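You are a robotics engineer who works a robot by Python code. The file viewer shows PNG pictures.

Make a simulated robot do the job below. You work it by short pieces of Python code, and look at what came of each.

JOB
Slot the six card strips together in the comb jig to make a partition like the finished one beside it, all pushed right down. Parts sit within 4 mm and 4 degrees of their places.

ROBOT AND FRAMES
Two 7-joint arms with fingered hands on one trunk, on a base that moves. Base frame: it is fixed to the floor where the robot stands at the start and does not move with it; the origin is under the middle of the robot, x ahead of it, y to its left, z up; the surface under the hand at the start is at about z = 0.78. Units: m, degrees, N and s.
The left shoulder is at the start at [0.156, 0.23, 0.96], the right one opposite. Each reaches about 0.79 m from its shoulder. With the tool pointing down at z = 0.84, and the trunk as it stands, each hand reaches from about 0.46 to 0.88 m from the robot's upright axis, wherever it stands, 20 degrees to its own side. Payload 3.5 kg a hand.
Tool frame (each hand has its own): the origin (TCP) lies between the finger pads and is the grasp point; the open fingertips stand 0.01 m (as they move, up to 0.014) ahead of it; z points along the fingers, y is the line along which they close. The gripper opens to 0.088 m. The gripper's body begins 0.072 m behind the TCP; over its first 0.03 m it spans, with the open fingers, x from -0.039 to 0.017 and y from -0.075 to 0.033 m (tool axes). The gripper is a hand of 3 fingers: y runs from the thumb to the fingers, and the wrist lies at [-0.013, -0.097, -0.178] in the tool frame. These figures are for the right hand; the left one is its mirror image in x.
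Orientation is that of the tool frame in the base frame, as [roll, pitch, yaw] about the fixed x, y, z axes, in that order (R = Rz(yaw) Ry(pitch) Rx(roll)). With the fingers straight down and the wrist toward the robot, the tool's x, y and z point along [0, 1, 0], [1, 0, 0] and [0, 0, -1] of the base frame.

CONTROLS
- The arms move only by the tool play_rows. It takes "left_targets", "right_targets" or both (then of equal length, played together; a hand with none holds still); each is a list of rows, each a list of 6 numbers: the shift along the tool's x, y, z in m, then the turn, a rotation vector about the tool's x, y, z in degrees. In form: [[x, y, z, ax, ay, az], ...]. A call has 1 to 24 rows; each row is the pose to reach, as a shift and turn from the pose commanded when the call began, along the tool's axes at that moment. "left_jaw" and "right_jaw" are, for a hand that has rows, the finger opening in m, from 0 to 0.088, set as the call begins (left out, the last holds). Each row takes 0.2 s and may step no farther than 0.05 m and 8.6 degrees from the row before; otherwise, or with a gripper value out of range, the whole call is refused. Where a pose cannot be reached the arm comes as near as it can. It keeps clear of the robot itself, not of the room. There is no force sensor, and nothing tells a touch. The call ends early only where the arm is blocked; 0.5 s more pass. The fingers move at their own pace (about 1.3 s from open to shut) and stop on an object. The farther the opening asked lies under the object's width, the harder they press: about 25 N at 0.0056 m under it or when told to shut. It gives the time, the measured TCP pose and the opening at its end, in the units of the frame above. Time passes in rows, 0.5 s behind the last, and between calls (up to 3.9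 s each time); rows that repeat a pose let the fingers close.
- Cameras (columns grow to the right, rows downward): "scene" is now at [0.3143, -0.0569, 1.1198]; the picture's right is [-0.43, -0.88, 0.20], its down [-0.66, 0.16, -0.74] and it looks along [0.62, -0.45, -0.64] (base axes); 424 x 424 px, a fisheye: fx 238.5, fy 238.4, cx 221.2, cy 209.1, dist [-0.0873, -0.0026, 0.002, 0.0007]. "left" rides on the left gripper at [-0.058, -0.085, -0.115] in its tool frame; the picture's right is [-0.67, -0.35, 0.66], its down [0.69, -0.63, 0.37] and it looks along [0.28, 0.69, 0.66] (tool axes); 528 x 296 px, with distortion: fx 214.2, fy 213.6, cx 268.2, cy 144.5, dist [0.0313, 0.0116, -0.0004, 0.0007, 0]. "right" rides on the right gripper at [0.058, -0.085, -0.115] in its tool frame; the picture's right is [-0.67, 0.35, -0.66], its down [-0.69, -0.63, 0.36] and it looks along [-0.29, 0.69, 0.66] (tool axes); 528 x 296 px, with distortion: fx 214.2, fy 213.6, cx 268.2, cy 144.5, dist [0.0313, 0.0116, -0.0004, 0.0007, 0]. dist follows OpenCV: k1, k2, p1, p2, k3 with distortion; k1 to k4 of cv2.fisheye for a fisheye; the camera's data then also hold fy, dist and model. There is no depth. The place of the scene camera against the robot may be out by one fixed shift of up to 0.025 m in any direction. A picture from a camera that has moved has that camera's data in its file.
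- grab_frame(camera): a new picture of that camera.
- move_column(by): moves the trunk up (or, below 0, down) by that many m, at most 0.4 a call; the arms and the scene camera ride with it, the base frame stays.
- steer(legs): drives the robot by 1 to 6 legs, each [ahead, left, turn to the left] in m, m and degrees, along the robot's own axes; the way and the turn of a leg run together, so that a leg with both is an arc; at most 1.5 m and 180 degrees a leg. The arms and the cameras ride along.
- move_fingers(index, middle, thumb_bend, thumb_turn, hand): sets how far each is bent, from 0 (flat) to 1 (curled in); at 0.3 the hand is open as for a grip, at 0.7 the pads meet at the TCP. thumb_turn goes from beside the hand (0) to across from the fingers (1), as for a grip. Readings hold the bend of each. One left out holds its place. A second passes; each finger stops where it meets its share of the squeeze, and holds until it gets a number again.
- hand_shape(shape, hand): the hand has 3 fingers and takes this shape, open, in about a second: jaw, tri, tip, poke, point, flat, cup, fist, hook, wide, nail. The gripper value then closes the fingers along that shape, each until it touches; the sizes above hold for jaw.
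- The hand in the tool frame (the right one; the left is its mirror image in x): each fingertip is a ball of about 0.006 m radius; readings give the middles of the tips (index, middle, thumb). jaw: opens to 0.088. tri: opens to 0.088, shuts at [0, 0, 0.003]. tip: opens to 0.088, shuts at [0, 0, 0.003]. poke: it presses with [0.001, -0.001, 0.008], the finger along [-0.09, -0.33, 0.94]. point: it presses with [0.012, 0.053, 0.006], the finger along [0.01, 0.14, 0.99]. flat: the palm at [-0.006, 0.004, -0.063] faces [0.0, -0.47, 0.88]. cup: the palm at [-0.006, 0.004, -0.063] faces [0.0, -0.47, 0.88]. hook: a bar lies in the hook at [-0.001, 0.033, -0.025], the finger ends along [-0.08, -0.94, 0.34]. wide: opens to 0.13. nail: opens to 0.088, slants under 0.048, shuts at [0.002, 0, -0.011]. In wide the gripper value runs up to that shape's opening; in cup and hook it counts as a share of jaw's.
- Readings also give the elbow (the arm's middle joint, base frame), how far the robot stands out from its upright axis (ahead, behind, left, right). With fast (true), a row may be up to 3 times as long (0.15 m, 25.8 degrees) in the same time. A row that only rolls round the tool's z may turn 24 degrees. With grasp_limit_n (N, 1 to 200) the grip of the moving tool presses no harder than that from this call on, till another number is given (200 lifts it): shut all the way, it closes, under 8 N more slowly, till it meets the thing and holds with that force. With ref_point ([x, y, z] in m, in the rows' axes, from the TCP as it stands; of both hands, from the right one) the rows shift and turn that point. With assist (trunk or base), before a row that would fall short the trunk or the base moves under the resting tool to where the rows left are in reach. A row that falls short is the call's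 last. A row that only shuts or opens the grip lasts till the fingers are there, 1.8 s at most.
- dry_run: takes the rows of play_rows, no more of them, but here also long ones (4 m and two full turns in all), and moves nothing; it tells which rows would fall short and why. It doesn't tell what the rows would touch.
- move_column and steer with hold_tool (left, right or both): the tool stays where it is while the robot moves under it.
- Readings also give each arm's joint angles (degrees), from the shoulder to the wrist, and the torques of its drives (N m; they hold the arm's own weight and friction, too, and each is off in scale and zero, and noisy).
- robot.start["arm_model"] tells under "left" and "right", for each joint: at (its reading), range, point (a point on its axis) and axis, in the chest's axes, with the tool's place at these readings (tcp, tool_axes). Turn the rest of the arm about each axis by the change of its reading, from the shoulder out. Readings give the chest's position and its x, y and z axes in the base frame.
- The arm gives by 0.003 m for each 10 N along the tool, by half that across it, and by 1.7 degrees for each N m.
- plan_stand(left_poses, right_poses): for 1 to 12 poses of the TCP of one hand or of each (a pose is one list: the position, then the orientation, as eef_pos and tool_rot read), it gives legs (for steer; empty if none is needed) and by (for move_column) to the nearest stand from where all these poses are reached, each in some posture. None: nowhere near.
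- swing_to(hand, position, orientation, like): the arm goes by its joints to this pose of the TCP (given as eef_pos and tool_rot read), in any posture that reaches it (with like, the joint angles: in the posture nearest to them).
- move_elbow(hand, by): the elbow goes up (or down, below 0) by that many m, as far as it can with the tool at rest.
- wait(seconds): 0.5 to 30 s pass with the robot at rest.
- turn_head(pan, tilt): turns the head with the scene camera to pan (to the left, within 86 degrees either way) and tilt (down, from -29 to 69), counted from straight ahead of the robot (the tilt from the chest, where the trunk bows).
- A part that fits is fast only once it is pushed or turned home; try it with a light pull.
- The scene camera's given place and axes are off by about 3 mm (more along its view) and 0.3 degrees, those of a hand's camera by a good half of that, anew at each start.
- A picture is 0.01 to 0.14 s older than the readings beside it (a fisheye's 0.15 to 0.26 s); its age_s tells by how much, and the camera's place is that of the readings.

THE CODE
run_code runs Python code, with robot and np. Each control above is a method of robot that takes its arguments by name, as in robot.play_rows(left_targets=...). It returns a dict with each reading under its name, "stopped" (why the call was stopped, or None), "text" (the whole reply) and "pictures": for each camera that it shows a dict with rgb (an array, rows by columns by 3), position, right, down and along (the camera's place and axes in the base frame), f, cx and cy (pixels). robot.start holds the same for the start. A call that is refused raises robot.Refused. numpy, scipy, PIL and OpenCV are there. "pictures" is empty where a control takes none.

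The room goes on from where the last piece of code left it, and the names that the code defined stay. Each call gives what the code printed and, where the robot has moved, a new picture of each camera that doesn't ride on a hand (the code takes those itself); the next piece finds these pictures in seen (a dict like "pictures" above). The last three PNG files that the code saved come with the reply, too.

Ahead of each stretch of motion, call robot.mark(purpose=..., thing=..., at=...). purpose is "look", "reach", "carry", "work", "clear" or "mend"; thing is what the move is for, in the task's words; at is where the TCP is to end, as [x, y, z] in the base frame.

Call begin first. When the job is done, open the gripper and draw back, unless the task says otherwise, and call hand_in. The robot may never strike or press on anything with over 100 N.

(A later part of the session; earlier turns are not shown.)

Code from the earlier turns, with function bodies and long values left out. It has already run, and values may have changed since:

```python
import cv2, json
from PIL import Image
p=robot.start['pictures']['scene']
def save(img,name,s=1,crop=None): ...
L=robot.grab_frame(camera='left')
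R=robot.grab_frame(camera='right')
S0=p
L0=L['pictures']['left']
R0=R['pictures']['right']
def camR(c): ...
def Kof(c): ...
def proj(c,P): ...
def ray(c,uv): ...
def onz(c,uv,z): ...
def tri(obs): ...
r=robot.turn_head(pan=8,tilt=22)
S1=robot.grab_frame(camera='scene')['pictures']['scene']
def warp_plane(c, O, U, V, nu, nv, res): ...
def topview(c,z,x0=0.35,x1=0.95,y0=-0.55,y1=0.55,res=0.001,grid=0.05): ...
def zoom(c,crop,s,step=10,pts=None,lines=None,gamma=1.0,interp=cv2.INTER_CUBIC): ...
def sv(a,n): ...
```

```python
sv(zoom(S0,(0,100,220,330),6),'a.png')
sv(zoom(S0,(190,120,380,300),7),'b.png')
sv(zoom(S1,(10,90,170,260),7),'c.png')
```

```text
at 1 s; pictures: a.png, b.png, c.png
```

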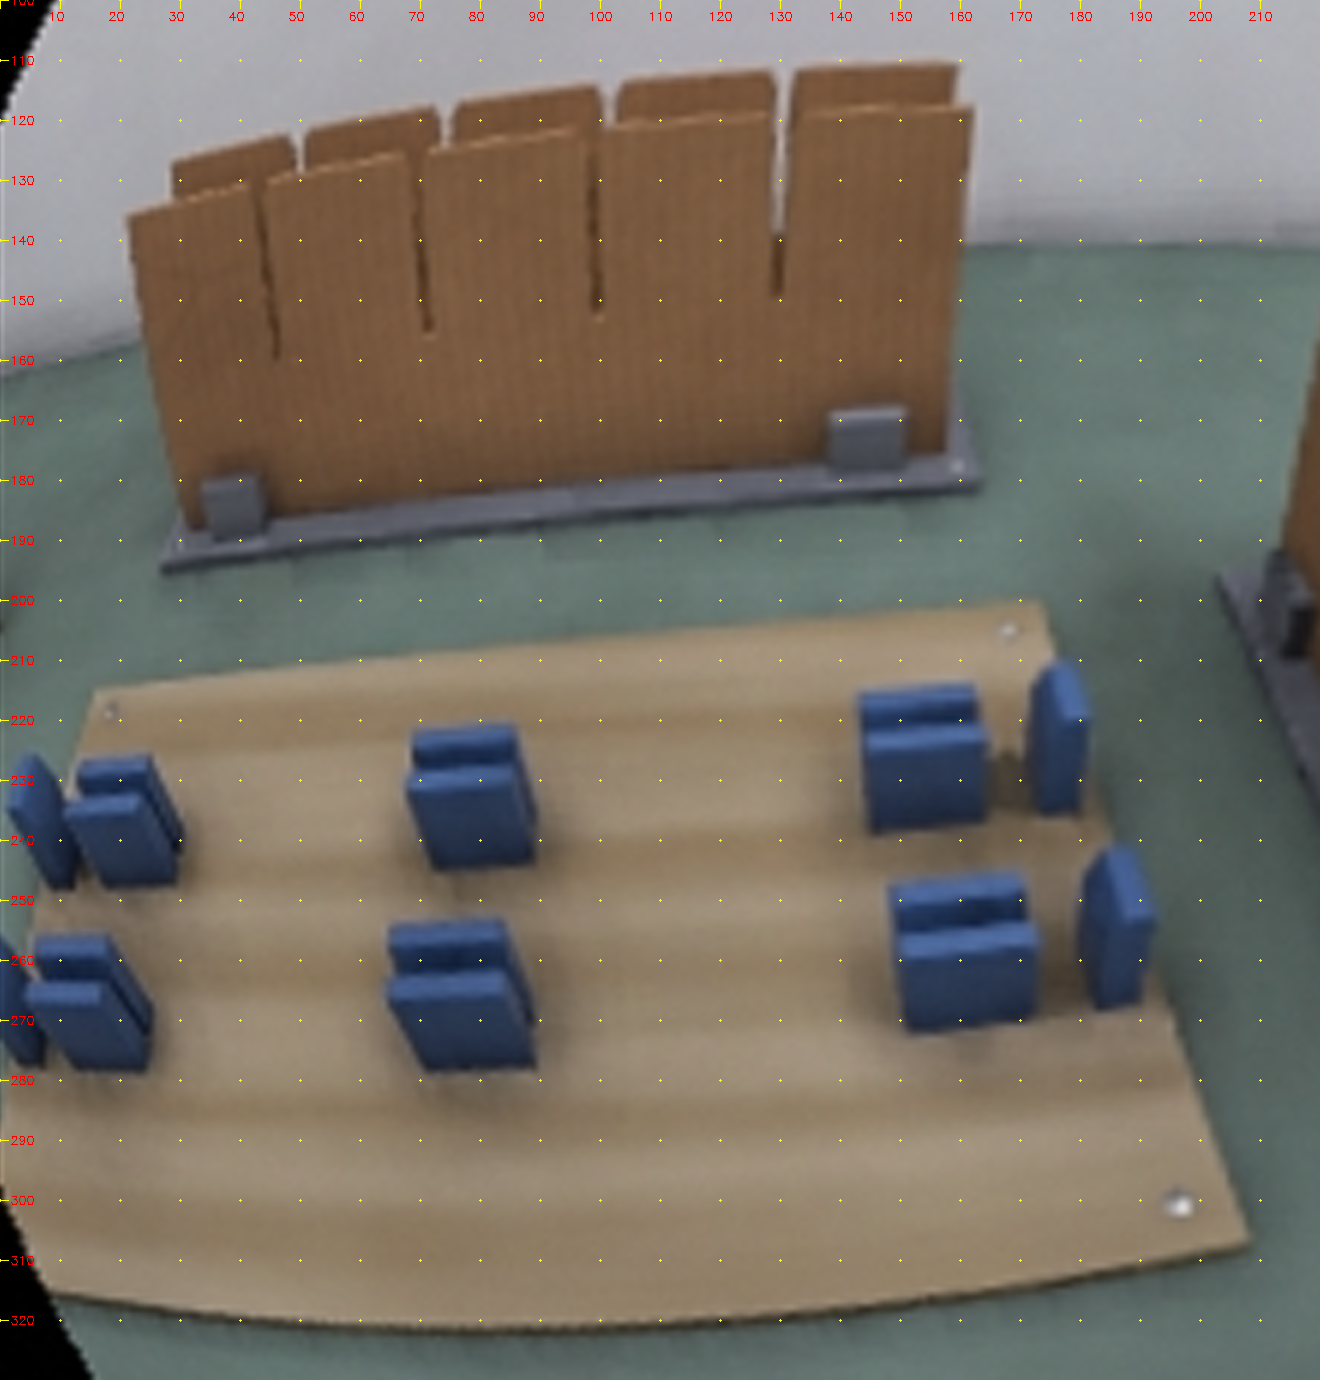

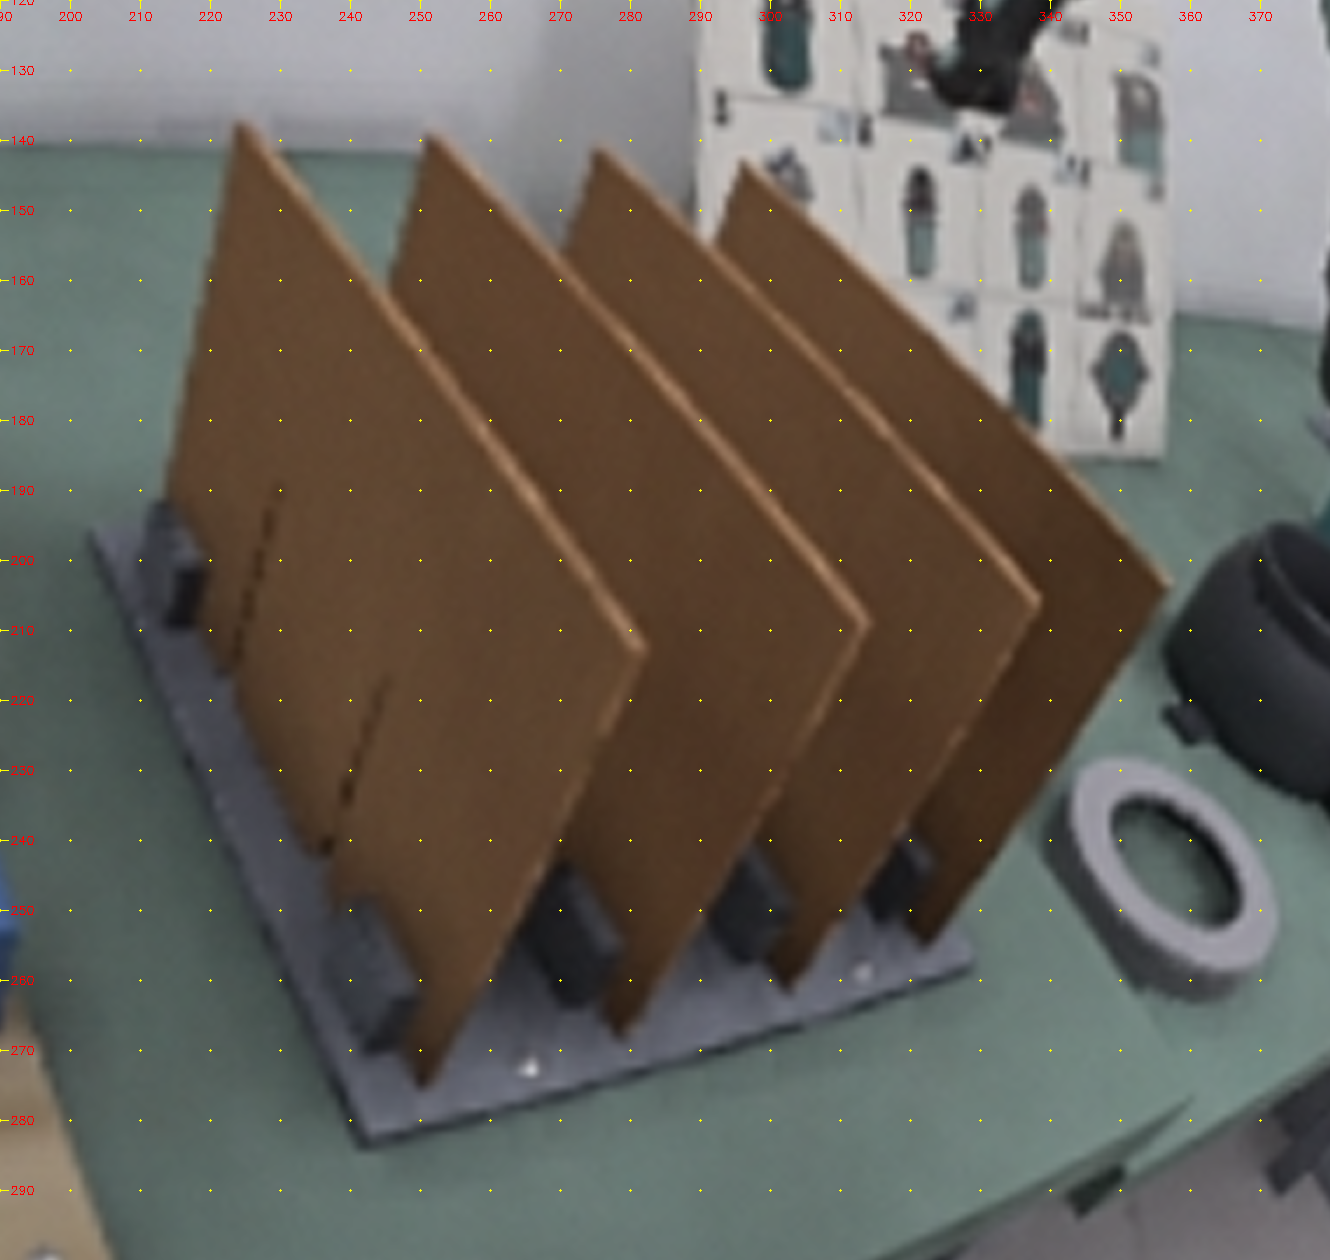

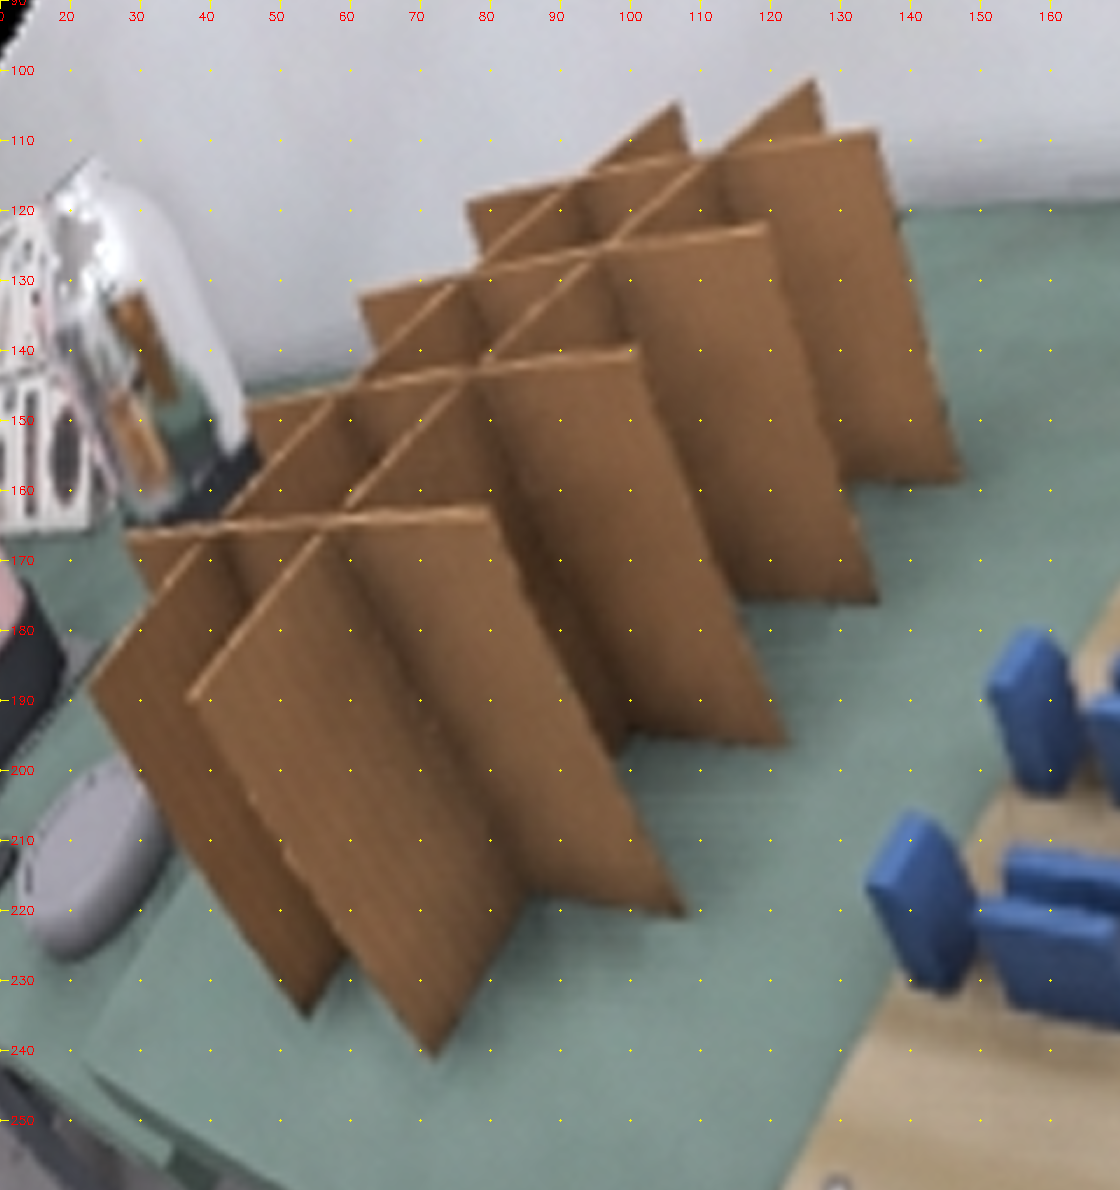

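```python
from scipy.optimize import least_squares
from scipy.spatial.transform import Rotation as Rot
CAMS={'L0':(L0,'L'),'R0':(R0,'R'),'S0':(S0,'S'),'S1':(S1,'S')}
OBS={
'JFR':dict(L0=(515.2,59.4),R0=(171.1,84.8),S1=(344.6,198.9),S0=(168.0,205.0)),
'JFL':dict(L0=(326,180.7),S1=(174.6,176.4),S0=(18.3,218.5)),
'JNL':dict(L0=(387.6,292.0),S1=(129.4,260.0)),
'JNR':dict(R0=(33.4,143.1),S1=(354.1,297.1),S0=(196.5,300.5)),
'CFR':dict(L0=(517,48.0),R0=(182,88.5),S1=(349.6,195),S0=(173.7,200)),
'CFL':dict(L0=(318.5,179),S1=(170.8,172.3),S0=(15.7,215)),
'CNR':dict(R0=(29,159.5),S1=(361.8,305.3),S0=(208.5,307)),
'LRr':dict(L0=(457.7,39.1),R0=(201.9,69),S1=(337,170),S0=(159.4,177.6)),
'LRl':dict(L0=(310.4,150),S1=(190.9,153),S0=(29.6,191)),
'A_tl':dict(L0=(274,120),S1=(186.8,96),S0=(21,136)),
'A_tr':dict(R0=(241.5,18.5),S1=(346.5,112),S0=(162.3,117.6)),
'B_tl':dict(L0=(268,106.3),S1=(194.3,89.3),S0=(28.3,126.8)),
'B_tr':dict(R0=(253.8,15.5),S1=(341.7,103.8),S0=(159.7,110.3)),
'A_s1':dict(L0=(316.3,115.5),S1=(219,125),S0=(46.2,160)),
'A_s2':dict(L0=(342,93.2),S1=(249.8,126.8),S0=(71.3,155.6)),
'A_s3':dict(L0=(372.4,69.6),S1=(282.1,131),S0=(99.6,152.4)),
'A_s4':dict(L0=(407,41),R0=(197.8,16),S1=(313,135.8),S0=(129.5,149.6)),
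'SR1':dict(R0=(135.4,204),S1=(409.5,284.4),S0=(265.6,272.5)),
'SR2':dict(R0=(191.7,257.1),S0=(313.3,258.7)),
'c1_tn':dict(R0=(149,152),S0=(281.6,212.8)),
'c2_tn':dict(R0=(191.4,194.5),S0=(313.7,209.2)),
'c3_tn':dict(R0=(228.7,232.3),S0=(338,206)),
'c4_tn':dict(R0=(263,268),S0=(356.7,203.3)),
'c1_tf':dict(R0=(252,81.7),S0=(224.2,137.2),S1=(402,146)),
'c2_tf':dict(R0=(273.5,109.2),S0=(251.3,138.7),S1=(420.3,153.5)),
'c1_bn':dict(R0=(121,189.5),S0=(250.6,275.3),S1=(399.8,284.5)),
'c2_bn':dict(R0=(151.5,217.5),S0=(279,268.5),S1=(419,283)),
'c3_bn':dict(R0=(180,244),S0=(302.5,262)),
'c4_bn':dict(R0=(206,268.5),S0=(322.5,255.3)),
'M_b4':dict(L0=(283.8,182),S1=(147.6,158.8)),
'M_b3':dict(L0=(294,204.3),S1=(135.7,176.2)),
'M_t1':dict(L0=(275.8,264.8),S1=(80,163)),
}
def adj(c,kind,cal):
    d=dict(c); Rm=camR(c); e=cal[kind]
    pos=np.array(c['position'])+Rm.T@e[:3]
    if kind=='S': pos=pos+cal['shift']
    R2=(Rm.T@Rot.from_rotvec(e[3:6]).as_matrix()).T
    d['position']=pos; d['right'],d['down'],d['along']=R2
    return d
def unpackcal(x): return dict(S=x[0:6],L=x[6:12],R=x[12:18],shift=x[18:21])
SIG=np.array([.003,.003,.005]+[np.radians(.3)]*3+([.0017,.0017,.0025]+[np.radians(.17)]*3)*2+[.015]*3)
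def bundle(OBS,CAMS,sig=0.5):
    names=list(OBS)
    P0=np.array([tri([(CAMS[k][0],uv) for k,uv in OBS[n].items()])[0] for n in names])
    def res(x):
        cal=unpackcal(x); P=x[21:].reshape(-1,3); out=[x[:21]/SIG]
        for k,(c,kind) in CAMS.items():
            idx=[i for i,n in enumerate(names) if k in OBS[n]]
            if not idx: continue
            cc=adj(c,kind,cal)
            out.append(((proj(cc,P[idx])-np.array([OBS[names[i]][k] for i in idx]))/sig).ravel())
        return np.concatenate(out)
    s=least_squares(res,np.r_[np.zeros(21),P0.ravel()],loss='soft_l1',x_scale=1e-3)
    cal=unpackcal(s.x); P=dict(zip(names,s.x[21:].reshape(-1,3)))
    cov=np.linalg.inv(s.jac.T@s.jac); sd=np.sqrt(np.diag(cov))
    return cal,P,s,dict(zip(names,sd[21:].reshape(-1,3)))
cal,P,s,sd=bundle(OBS,CAMS)
print(cal, np.sqrt(np.mean(s.fun[21:]**2))*0.5)
for n in P:
    print(n,P[n],sd[n],{k:np.round(proj(adj(*CAMS[k],cal),P[n])[0]-uv,1).tolist() for k,uv in OBS[n].items()})
```

```text
{'S': array([ 0.0014, -0.0004,  0.0044, -0.0011,  0.0069,  0.0035]), 'L': array([-0.0003, -0.0002, -0.0019,  0.0003,  0.0008, -0.0023]), 'R': array([-0.0006, -0.0001,  0.0014, -0.0001, -0.0012, -0.0025]), 'shift': array([-0.0026, -0.0159, -0.0019])} 0.15109173821634286
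JFR [ 0.6632 -0.2008  0.7904] [0.0036 0.0019 0.0046] {'L0': [0.0, -0.1], 'R0': [0.0, -0.0], 'S1': [-0.0, -0.1], 'S0': [-0.1, 0.3]}
JFL [0.7092 0.1645 0.7896] [0.0046 0.0033 0.0053] {'L0': [0.0, -0.0], 'S1': [0.0, 0.1], 'S0': [-0.1, -0.0]}
JNL [0.4913 0.1905 0.79  ] [0.0025 0.0033 0.0051] {'L0': [0.0, -0.0], 'S1': [-0.0, 0.0]}
JNR [ 0.4468 -0.1746  0.7902] [0.0022 0.0019 0.0046] {'R0': [-0.1, 0.2], 'S1': [0.1, -0.1], 'S0': [-0.2, -0.1]}
CFR [ 0.6766 -0.2177  0.7899] [0.0037 0.002  0.0046] {'L0': [0.0, -0.1], 'R0': [0.1, -0.1], 'S1': [0.0, 0.0], 'S0': [-0.1, 0.2]}
CFL [0.7258 0.178  0.7881] [0.0049 0.0035 0.0054] {'L0': [-0.1, 0.2], 'S1': [0.2, 0.1], 'S0': [-0.0, -0.1]}
CNR [ 0.4307 -0.1878  0.7896] [0.0021 0.0019 0.0046] {'R0': [-0.0, 0.0], 'S1': [-0.1, 0.2], 'S0': [0.0, -0.3]}
LRr [ 0.7619 -0.2084  0.7907] [0.0046 0.002  0.0048] {'L0': [0.1, -0.1], 'R0': [0.1, -0.1], 'S1': [-0.2, -0.1], 'S0': [-0.0, 0.4]}
LRl [0.8081 0.1499 0.7868] [0.0064 0.0034 0.0059] {'L0': [0.1, -0.5], 'S1': [-0.1, -0.2], 'S0': [-0.3, 0.5]}
A_tl [0.8215 0.144  0.9372] [0.0061 0.0032 0.004 ] {'L0': [-0.0, 0.1], 'S1': [0.1, 0.0], 'S0': [-0.0, -0.0]}
A_tr [ 0.7803 -0.2078  0.9381] [0.005  0.0019 0.0035] {'R0': [-0.1, 0.2], 'S1': [0.1, -0.2], 'S0': [-0.1, -0.0]}
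B_tl [0.8706 0.1373 0.9384] [0.007  0.0032 0.0041] {'L0': [-0.1, 0.1], 'S1': [0.2, -0.1], 'S0': [-0.0, 0.1]}
B_tr [ 0.83   -0.2135  0.9386] [0.0056 0.002  0.0036] {'R0': [0.0, -0.0], 'S1': [0.0, 0.0], 'S0': [-0.0, 0.0]}
A_s1 [0.8102 0.0751 0.8631] [0.0058 0.0026 0.0048] {'L0': [0.1, 0.0], 'S1': [-0.3, 0.3], 'S0': [0.2, -0.5]}
A_s2 [0.8032 0.004  0.8636] [0.0055 0.0022 0.0045] {'L0': [-0.1, 0.4], 'S1': [0.1, 0.2], 'S0': [0.1, -0.4]}
A_s3 [ 0.7926 -0.0675  0.8633] [0.0051 0.002  0.0043] {'L0': [0.0, -0.1], 'S1': [-0.1, 0.0], 'S0': [-0.0, 0.0]}
A_s4 [ 0.7834 -0.1383  0.8644] [0.0046 0.0018 0.004 ] {'L0': [-0.1, 0.1], 'R0': [-0.1, 0.1], 'S1': [0.2, -0.3], 'S0': [0.0, 0.1]}
SR1 [ 0.4537 -0.3101  0.7906] [0.0023 0.0023 0.0048] {'R0': [0.0, 0.0], 'S1': [0.1, 0.1], 'S0': [-0.1, -0.1]}
SR2 [ 0.4385 -0.4267  0.7933] [0.0024 0.0036 0.0053] {'R0': [0.0, -0.1], 'S0': [0.1, 0.1]}
c1_tn [ 0.4585 -0.2772  0.938 ] [0.0023 0.0019 0.0035] {'R0': [0.0, -0.0], 'S0': [0.0, 0.1]}
c2_tn [ 0.4515 -0.3366  0.9378] [0.0023 0.0023 0.0036] {'R0': [-0.0, 0.0], 'S0': [-0.0, -0.0]}
c3_tn [ 0.4445 -0.395   0.9382] [0.0023 0.0029 0.0037] {'R0': [-0.0, 0.0], 'S0': [-0.0, -0.0]}
c4_tn [ 0.4374 -0.4544  0.9384] [0.0025 0.0039 0.004 ] {'R0': [0.1, -0.2], 'S0': [0.3, 0.3]}
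c1_tf [ 0.6686 -0.3021  0.9377] [0.0039 0.0023 0.0035] {'R0': [-0.0, -0.1], 'S0': [0.2, 0.1], 'S1': [-0.2, -0.1]}
c2_tf [ 0.6624 -0.3614  0.937 ] [0.004  0.0028 0.0035] {'R0': [0.0, -0.0], 'S0': [-0.0, 0.3], 'S1': [0.1, -0.3]}
c1_bn [ 0.4586 -0.2817  0.7899] [0.0023 0.0022 0.0048] {'R0': [-0.0, -0.0], 'S0': [0.4, 0.1], 'S1': [-0.4, -0.2]}
c2_bn [ 0.4513 -0.3402  0.7911] [0.0023 0.0026 0.0049] {'R0': [0.0, -0.1], 'S0': [-0.0, -0.3], 'S1': [-0.0, 0.5]}
c3_bn [ 0.4447 -0.4006  0.7886] [0.0024 0.0032 0.0053] {'R0': [-0.0, 0.1], 'S0': [-0.1, -0.1]}
c4_bn [ 0.4373 -0.4583  0.7915] [0.0024 0.004  0.0054] {'R0': [-0.0, 0.0], 'S0': [-0.0, -0.0]}
M_b4 [0.7926 0.2654 0.7816] [0.0065 0.0049 0.0064] {'L0': [-0.0, 0.0], 'S1': [0.0, -0.0]}
M_b3 [0.7211 0.2702 0.781 ] [0.0053 0.0048 0.0061] {'L0': [-0.1, 0.2], 'S1': [0.2, -0.0]}
M_t1 [0.5772 0.2785 0.9305] [0.0031 0.0042 0.0038] {'L0': [0.0, -0.1], 'S1': [-0.1, 0.0]}
at 1 s; pictures: none, as the robot has not moved
```

```python
ctr=np.mean([P[k] for k in ('JFR','JFL','JNL','JNR')],0)
vv=(P['JFL']-P['JFR'])+(P['JNL']-P['JNR']); uu=(P['JFL']-P['JNL'])+(P['JFR']-P['JNR'])
print(ctr,np.degrees(np.arctan2(-vv[0],vv[1])),np.degrees(np.arctan2(uu[1],uu[0])))
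ang=np.radians(-7.0)
def mkJ(ctr,ang):
    U=np.array([np.cos(ang),np.sin(ang),0]); V=np.array([-np.sin(ang),np.cos(ang),0]); O=np.array([ctr[0],ctr[1],0])
    return O,U,V
JO,JU,JV=mkJ(ctr,ang); Z=np.array([0,0,1.])
def toJ(p): p=np.array(p)-JO; return np.stack([p@JU,p@JV,p@Z],-1)
def frJ(q): q=np.array(q,float); return JO+q[...,0:1]*JU+q[...,1:2]*JV+q[...,2:3]*Z
for n in P: print(n,toJ(P[n]))
def C(k): return adj(*CAMS[k],cal)
def jtop(c,z,u0,u1,v0,v1,res=0.0004,grid=0.01):
    im=warp_plane(c,frJ([u1,v1,z]),-JV,-JU,int((v1-v0)/res),int((u1-u0)/res),res).copy()
    for u in np.arange(np.ceil(u0/grid)*grid,u1,grid):
        r_=int(round((u1-u)/res)); cv2.putText(im,'%d'%round(u*1000),(2,r_+4),0,0.35,(255,0,0),1)
        for v in np.arange(np.ceil(v0/grid)*grid,v1,grid):
            cv2.circle(im,(int(round((v1-v)/res)),r_),1,(255,255,0),-1)
    for v in np.arange(np.ceil(v0/grid/2)*grid*2,v1,grid*2):
        cv2.putText(im,'%d'%round(v*1000),(int(round((v1-v)/res))-10,10),0,0.35,(255,0,0),1)
    return im
sv(np.vstack([jtop(C(k),0.825,-0.075,0.075,-0.22,0.22,0.00033) for k in ('L0','R0','S1')]),'a.png')
sv(np.vstack([jtop(C(k),0.79,-0.075,0.075,-0.22,0.22,0.00033) for k in ('L0','R0','S1')]),'b.png')
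```

```text
[ 0.5776 -0.0051  0.7901] -7.065663521990819 -6.854976536437069
JFR [ 0.1087 -0.1838  0.7904]
JFL [0.1099 0.1843 0.7896]
JNL [-0.1095  0.1836  0.79  ]
JNR [-0.1092 -0.1841  0.7902]
CFR [ 0.1242 -0.1989  0.7899]
CFL [0.1247 0.1998 0.7881]
CNR [-0.1236 -0.1992  0.7896]
LRr [ 0.2077 -0.1793  0.7907]
LRl [0.2099 0.1819 0.7868]
A_tl [0.2239 0.1777 0.9372]
A_tr [ 0.2259 -0.1764  0.9381]
B_tl [0.2734 0.177  0.9384]
B_tr [ 0.2758 -0.1761  0.9386]
A_s1 [0.2211 0.1079 0.8631]
A_s2 [0.2228 0.0365 0.8636]
A_s3 [ 0.221  -0.0358  0.8633]
A_s4 [ 0.2204 -0.1071  0.8644]
SR1 [-0.0858 -0.3178  0.7906]
SR2 [-0.0867 -0.4354  0.7933]
c1_tn [-0.0851 -0.2846  0.938 ]
c2_tn [-0.0848 -0.3443  0.9378]
c3_tn [-0.0846 -0.4032  0.9382]
c4_tn [-0.0845 -0.4631  0.9384]
c1_tf [ 0.1265 -0.2837  0.9377]
c2_tf [ 0.1275 -0.3433  0.937 ]
c1_bn [-0.0844 -0.2891  0.7899]
c2_bn [-0.0845 -0.348   0.7911]
c3_bn [-0.0837 -0.4087  0.7886]
c4_bn [-0.0841 -0.4669  0.7915]
M_b4 [0.1804 0.2947 0.7816]
M_b3 [0.1089 0.2908 0.781 ]
M_t1 [-0.035   0.2814  0.9305]
at 1 s; pictures: a.png, b.png
```

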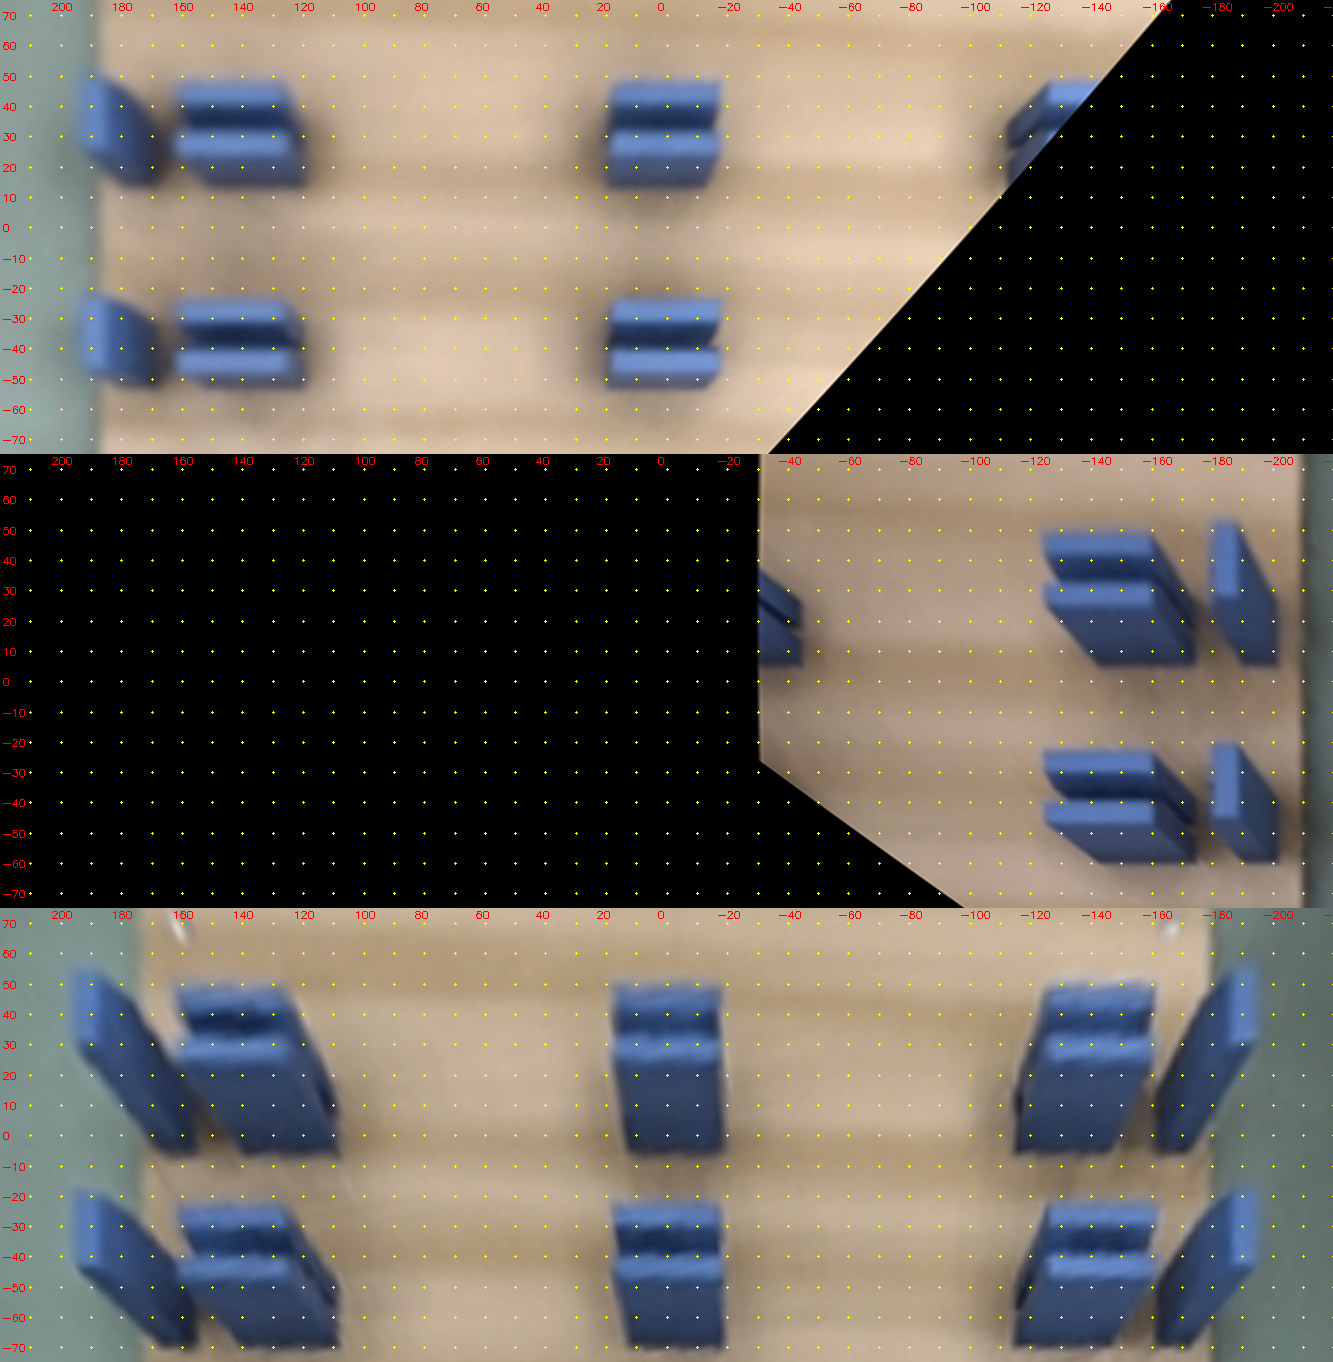

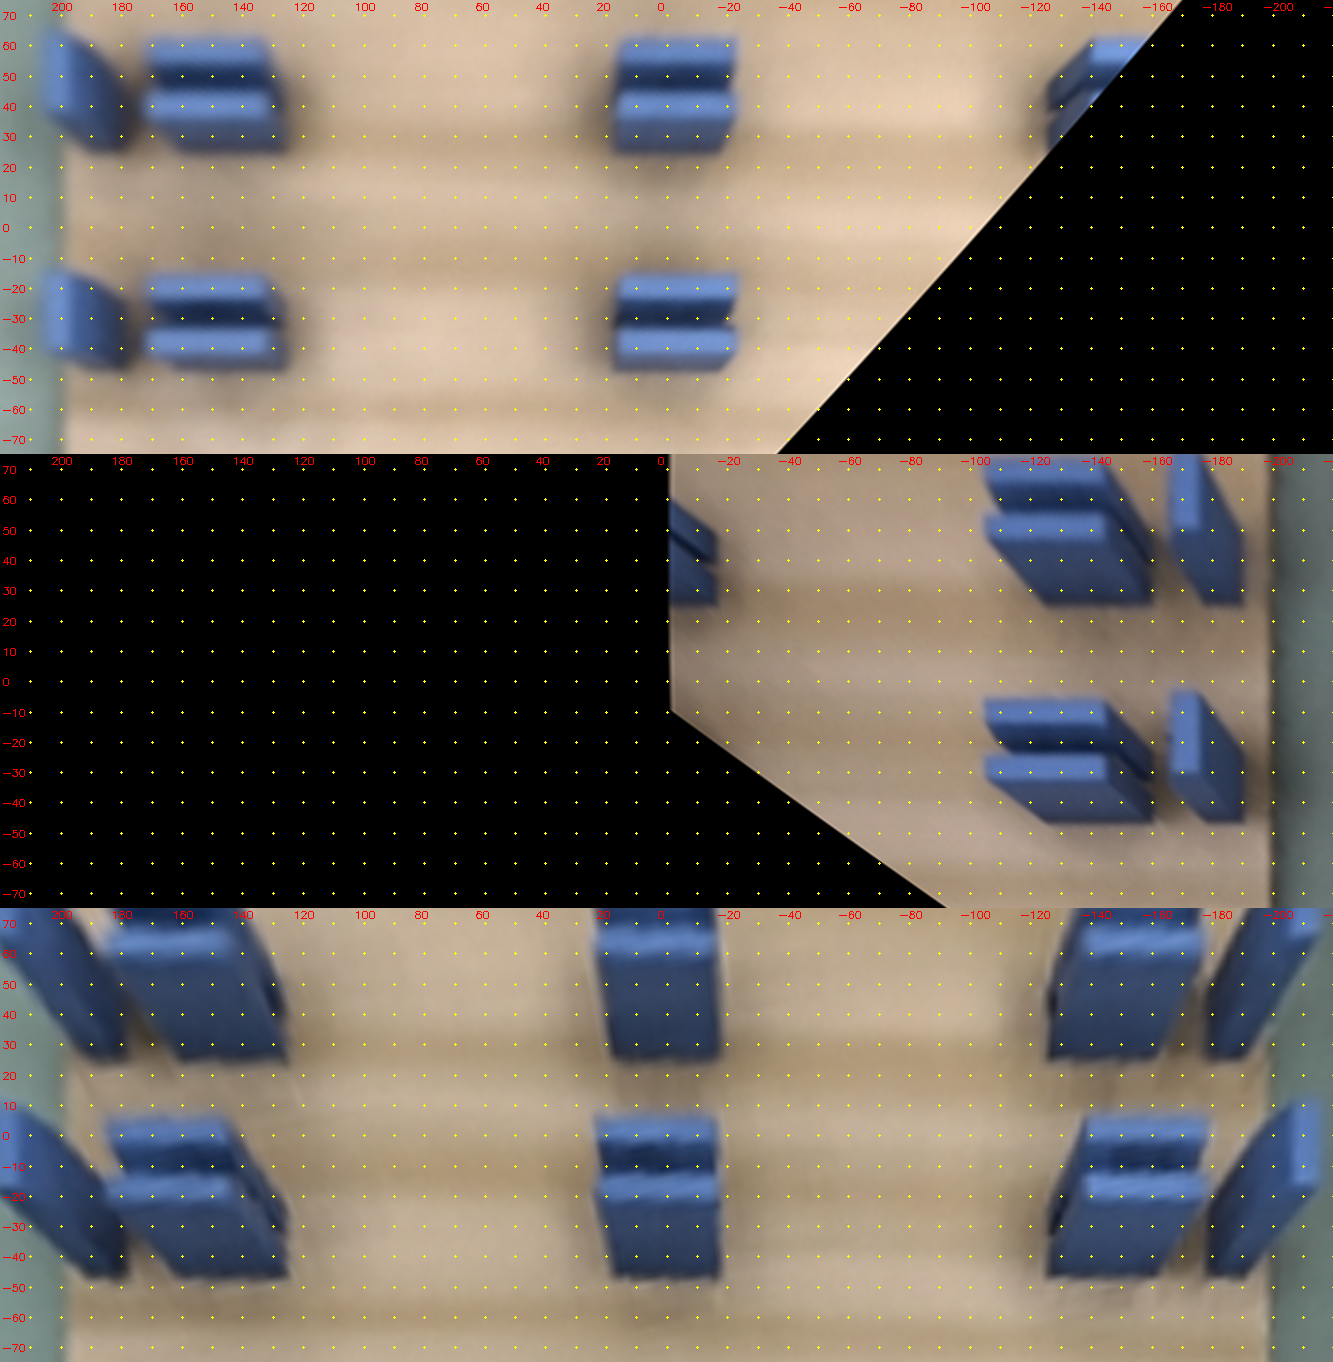

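```python
def face(c,O,Udir,Ddir,w,h,res=0.0003):
    return warp_plane(c,O,Udir,Ddir,int(w/res),int(h/res),res).copy()
ims=[]
for k in ('L0','S0','S1'):
    d=frJ([0.2185,0,0.79])-frJ([0.225,0,0.938]); d/=np.linalg.norm(d)
    ims.append(face(C(k),frJ([0.225,0.195,0.938])-0.012*d,-JV,d,0.39,0.125,0.0003))
sv(np.vstack(ims),'a.png')
ims=[]
for k in ('S0','S1'):
    d=frJ([0,-0.2875,0.79])-frJ([0,-0.283,0.938]); d/=np.linalg.norm(d)
    ims.append(face(C(k),frJ([0.14,-0.283,0.938])-0.012*d,-JU,d,0.24,0.175,0.0003))
sv(np.vstack(ims),'b.png')

def Rof(rpy): return Rot.from_euler('xyz',rpy,degrees=True).as_matrix()
def rpyof(Rm): return Rot.from_matrix(Rm).as_euler('xyz',degrees=True)
def Rdown(ydir):
    y=np.array(ydir,float); y/=np.linalg.norm(y); z=np.array([0,0,-1.]); return np.stack([np.cross(y,z),y,z],1)
RL=Rdown(JU); RS=Rdown(JV)
print(rpyof(RL),rpyof(RS))
def pose6(p,Rm): return [float(x) for x in p]+[float(x) for x in rpyof(Rm)]
lp=[pose6(frJ(q),RL) for q in ([0.225,0,0.915],[0.225,0,0.99],[0.275,0,0.915],[0.275,0,0.99],[-0.036,0,0.915],[-0.036,0,0.99],[0.036,0,0.915])]
rp=[pose6(frJ(q),RS) for q in ([0.021,-0.284,0.915],[0.021,-0.463,0.915],[0.021,-0.284,1.09],[0.021,-0.463,1.09],[0,0.107,1.09],[0,0.107,0.915],[0,-0.107,0.915],[0,-0.107,1.09])]
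print(robot.plan_stand(left_poses=lp)['text'])
print(robot.plan_stand(right_poses=lp)['text'])
print(robot.plan_stand(right_poses=rp)['text'])
```

```text
[180.   0.  83.] [-180.    0.  173.]
legs: [[0.075, 0.0, 0.0], [0.0, 0.0, -30.0]]
by: 0.0
legs: [[0.225, -0.075, 0.0], [0.0, 0.0, 15.0]]
by: 0.1
legs: [[0.225, 0.0, 0.0]]
by: 0.1
at 1 s; pictures: scene, a.png, b.png
```

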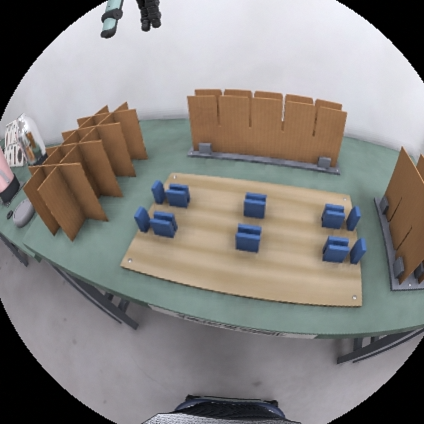

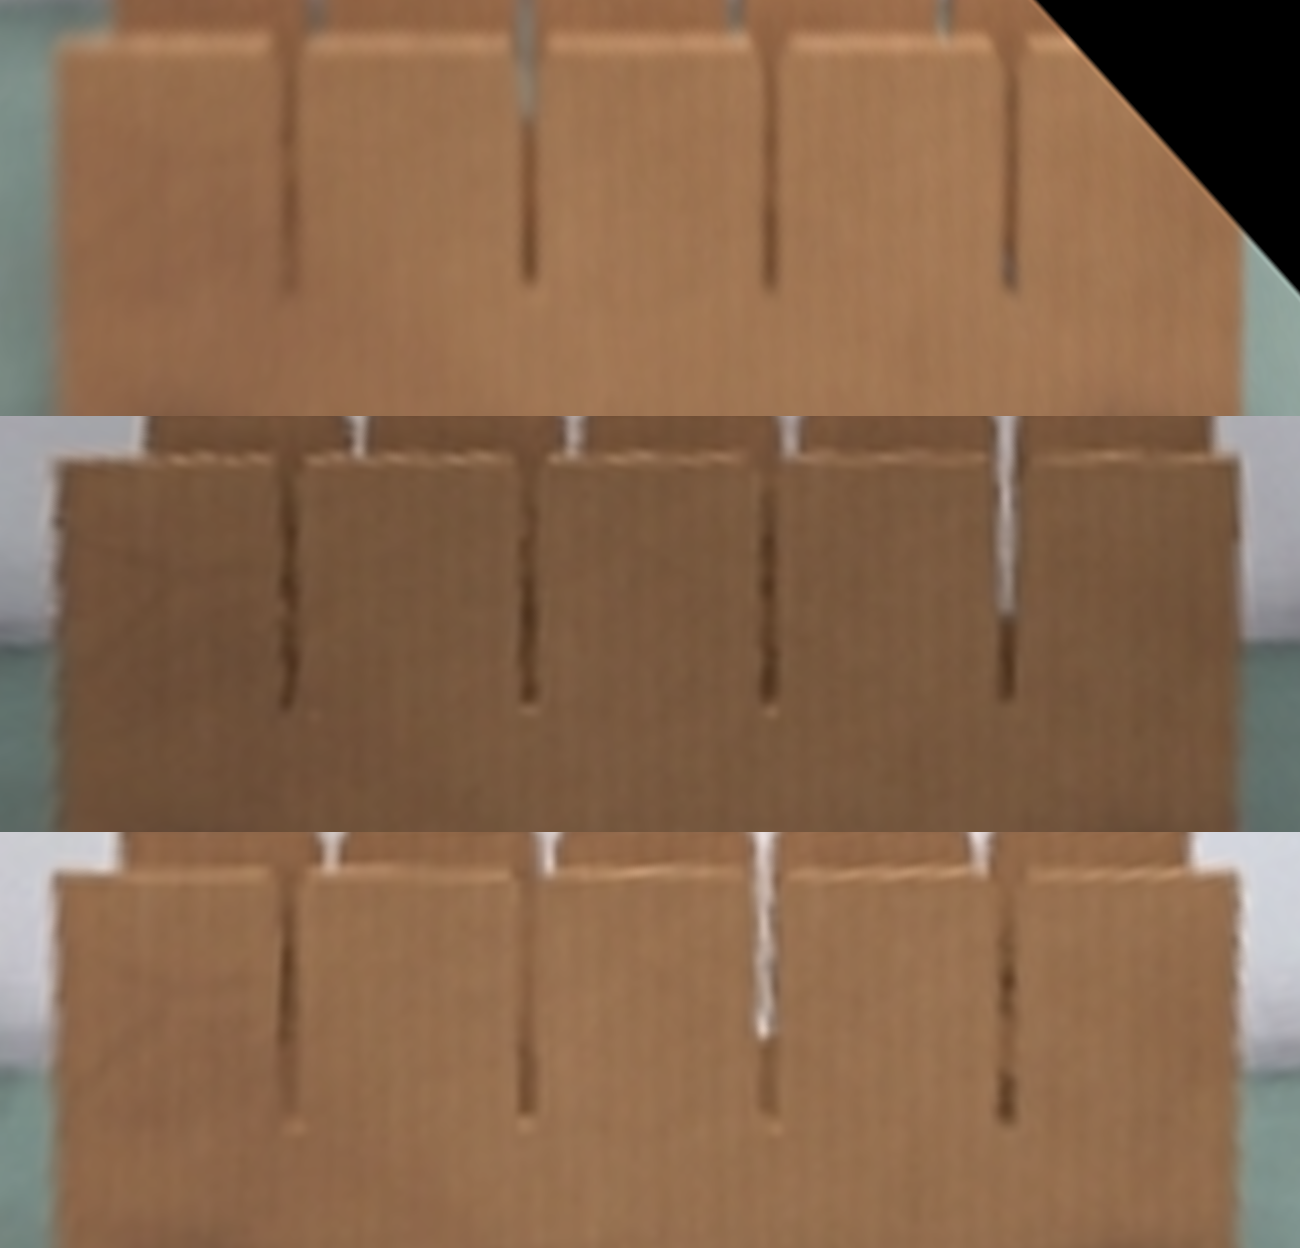

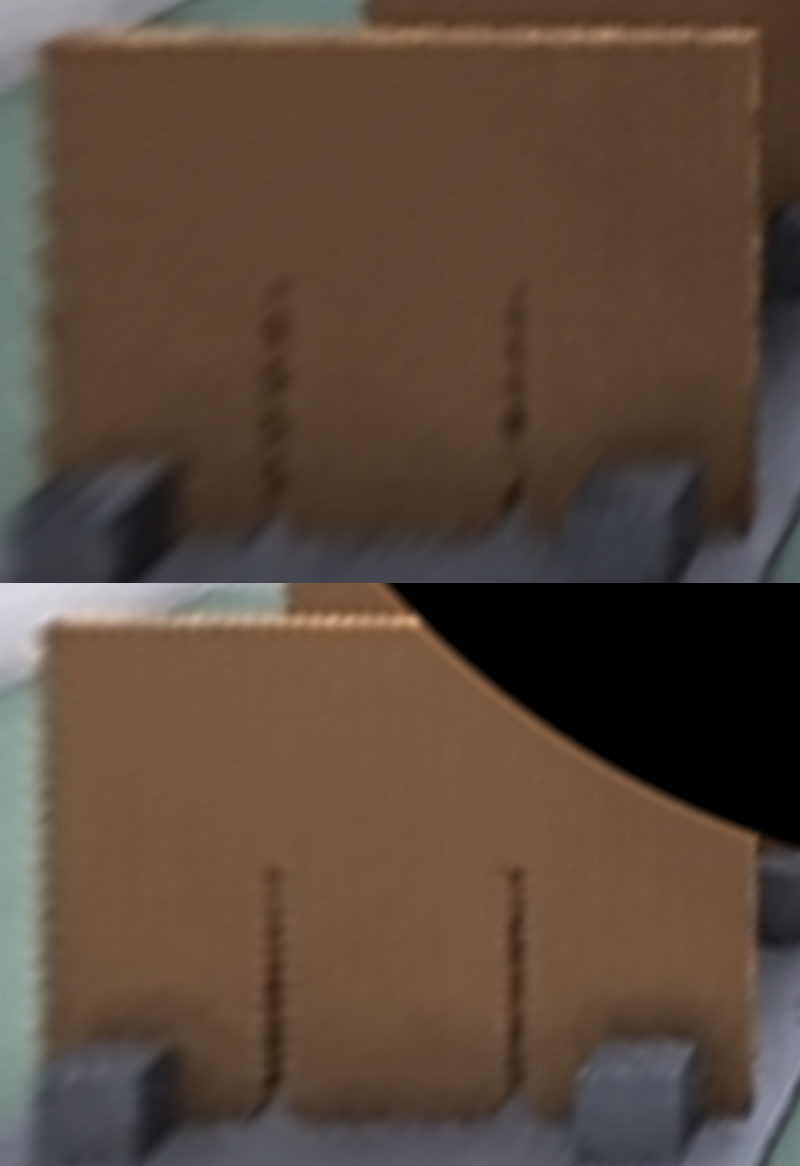

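```python
AM=robot.start['arm_model']
ST=r
def chest(st): return np.array(st['chest position']),np.array(st['chest axes']).T
def fk(hand,q,ch=None,allpts=False):
    m=AM[hand]; dq=np.radians(np.array(q)-np.array(m['at']))
    Rm=np.eye(3); t=np.zeros(3); pts=[]; axs=[]
    for i in range(7):
        a=np.array(m['axis'][i]); p_=np.array(m['point'][i])
        pts.append(Rm@p_+t); axs.append(Rm@a)
        Ri=Rot.from_rotvec(a/np.linalg.norm(a)*dq[i]).as_matrix()
        t=Rm@(p_-Ri@p_)+t; Rm=Rm@Ri
    pos=Rm@np.array(m['tcp'])+t; Rt=Rm@np.array(m['tool_axes']).T
    cp,cR=ch if ch is not None else chest(ST)
    if allpts: return cp+cR@pos,cR@Rt,np.array(pts)@cR.T+cp,np.array(axs)@cR.T
    return cp+cR@pos,cR@Rt
for h in ('left','right'):
    a,b,pts,axs=fk(h,ST[h+'_joint angles'],allpts=True); print(a,rpyof(b)); print(pts)
def ik(hand,p,Rm,q0,ch=None,margin=3,it=100):
    rg=np.array(AM[hand]['range']); lo=rg[:,0]+margin; hi=rg[:,1]-margin
    q=np.clip(np.array(q0,float),lo,hi)
    for i in range(it):
        a,b,pts,axs=fk(hand,q,ch,True)
        e=np.r_[p-a,0.2*Rot.from_matrix(Rm@b.T).as_rotvec()]
        if np.linalg.norm(e)<2e-4: break
        J=np.vstack([np.cross(axs,a-pts).T,0.2*axs.T])
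        for rep in range(3):
            dq=J.T@np.linalg.solve(J@J.T+1e-4*np.eye(6),e)
            bad=((q<=lo+1e-6)&(dq<0))|((q>=hi-1e-6)&(dq>0))
            if not bad.any(): break
            J=J.copy(); J[:,bad]=0
        dq=np.degrees(dq); dq*=min(1,10/np.abs(dq).max())
        q=np.clip(q+dq,lo,hi)
    return q,np.linalg.norm(e),pts
for h,ps in (('left',lp),('right',lp),('right',rp)):
    q=ST[h+'_joint angles']; print(h)
    for x in ps:
        q1,e,pts=ik(h,np.array(x[:3]),Rof(x[3:]),q)
        print(np.round(x[:3],3),np.round(q1),round(e,4),pts[3], robot.plan_stand(**{h+'_poses':[x]})['text'].replace('\n',' '))
```

```text
[0.5449 0.115  1.1275] [179.8399  -0.1046  90.0407]
[[0.1318 0.1735 0.9324]
 [0.1559 0.23   0.9602]
 [0.2161 0.2735 1.0115]
 [0.3627 0.3505 1.1452]
 [0.4028 0.2892 1.2072]
 [0.4475 0.1273 1.3051]
 [0.4807 0.1274 1.2613]]
[ 0.4352 -0.3472  1.0495] [179.8039  -0.1704  89.9458]
[[ 0.1319 -0.1725  0.9324]
 [ 0.1398 -0.2394  0.9305]
 [ 0.1509 -0.3256  0.9553]
 [ 0.1929 -0.5181  1.0354]
 [ 0.2456 -0.4828  1.1074]
 [ 0.3377 -0.3603  1.2269]
 [ 0.3709 -0.3602  1.1831]]
left
[ 0.801 -0.033  0.915] [131.   7. -58.   5.  86. -78.  43.] 0.0183 [0.4333 0.1215 1.0181] legs: [[0.15, -0.075, 0.0]] by: 0.0
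[ 0.801 -0.033  0.99 ] [135.  14. -58.  15.  88. -86.  49.] 0.0341 [0.4125 0.1027 1.0579] legs: [[0.15, -0.15, 0.0]] by: 0.0
[ 0.851 -0.039  0.915] [126.  13. -63.  17.  85. -73.  47.] 0.0561 [0.4288 0.1074 1.0111] legs: [[0.225, 0.0, 0.0]] by: 0.0
[ 0.851 -0.039  0.99 ] [132.  14. -62.  15.  87. -77.  46.] 0.0698 [0.4192 0.1066 1.045 ] legs: [[0.225, -0.075, 0.0]] by: 0.0
[ 0.542 -0.001  0.915] [ 127.   48.  -68.  111.  112. -114.  120.] 0.0 [0.4355 0.3076 1.0495] legs: [] by: 0.0
[ 0.542 -0.001  0.99 ] [ 135.   48.  -66.  102.  122. -118.  116.] 0.0 [0.4205 0.2991 1.0903] legs: [] by: 0.0
[ 0.613 -0.009  0.915] [ 122.   42.  -64.   94.  104. -111.  106.] 0.0 [0.449  0.2844 1.0213] legs: [] by: 0.0
right
[ 0.801 -0.033  0.915] [-50. 144.  88.  87.  83. -55.  89.] 0.2045 [ 0.3464 -0.4178  1.0352] legs: [[0.15, 0.075, 0.0]] by: 0.0
[ 0.801 -0.033  0.99 ] [-41. 144.  83.  84.  92. -55.  86.] 0.2058 [ 0.3391 -0.4108  1.0628] legs: [[0.225, 0.0, 0.0]] by: 0.0
[ 0.851 -0.039  0.915] [-52. 144.  87.  82.  80. -50.  86.] 0.2361 [ 0.3471 -0.4189  1.0311] legs: [[0.225, 0.0, 0.0]] by: 0.0
[ 0.851 -0.039  0.99 ] [-46. 144.  87.  79.  86. -53.  83.] 0.238 [ 0.3428 -0.4139  1.0506] legs: [[0.225, 0.075, 0.0]] by: 0.0
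[ 0.542 -0.001  0.915] [-39. 144.  92. 118. 103. -82. 117.] 0.103 [ 0.3162 -0.4016  1.1065] legs: [] by: 0.0
[ 0.542 -0.001  0.99 ] [-22. 144.  83. 111. 114. -81. 111.] 0.1076 [ 0.3132 -0.4007  1.1108] legs: [] by: 0.0
[ 0.613 -0.009  0.915] [-50. 144.  99. 111.  95. -78. 107.] 0.1142 [ 0.333  -0.4074  1.0775] legs: [] by: 0.0
right
[ 0.564 -0.29   0.915] [-63. 130. 104.  82. 161. -96. -28.] 0.0106 [ 0.2919 -0.4716  1.0316] legs: [] by: 0.0
[ 0.542 -0.467  0.915] [  63.   84.    2.   69.  161. -140.  -15.] 0.0357 [ 0.2707 -0.5145  0.9523] legs: [[0.075, -0.075, 0.0]] by: 0.0
[ 0.564 -0.29   1.09 ] [ -63.  143.  144.   64.  161. -133.    6.] 0.0376 [ 0.3371 -0.4272  1.0391] legs: [[0.15, 0.0, 0.0]] by: 0.0
[ 0.542 -0.467  1.09 ] [ -43.  144.  135.   17.  161. -161.  -11.] 0.0651 [ 0.3208 -0.4104  1.0917] legs: [[0.15, -0.15, 0.0]] by: 0.0
[0.591 0.101 1.09 ] [-33. 144.  94.  90. 139. -47.   0.] 0.195 [ 0.3074 -0.3994  1.118 ] legs: [[0.15, 0.15, 0.0]] by: 0.0
[0.591 0.101 0.915] [-55. 144.  99. 107. 119. -37.  -2.] 0.1614 [ 0.3386 -0.4105  1.0642] legs: [[0.0, 0.0, 15.0]] by: 0.0
[ 0.565 -0.111  0.915] [-41. 144.  81.  90. 161. -69. -26.] 0.0137 [ 0.3336 -0.4081  1.0759] legs: [] by: 0.0
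[ 0.565 -0.111  1.09 ] [-37. 144. 102.  79. 161. -91.  -5.] 0.0489 [ 0.3225 -0.4038  1.0966] legs: [[0.075, 0.0, 0.0]] by: 0.1
at 1 s; pictures: scene
```

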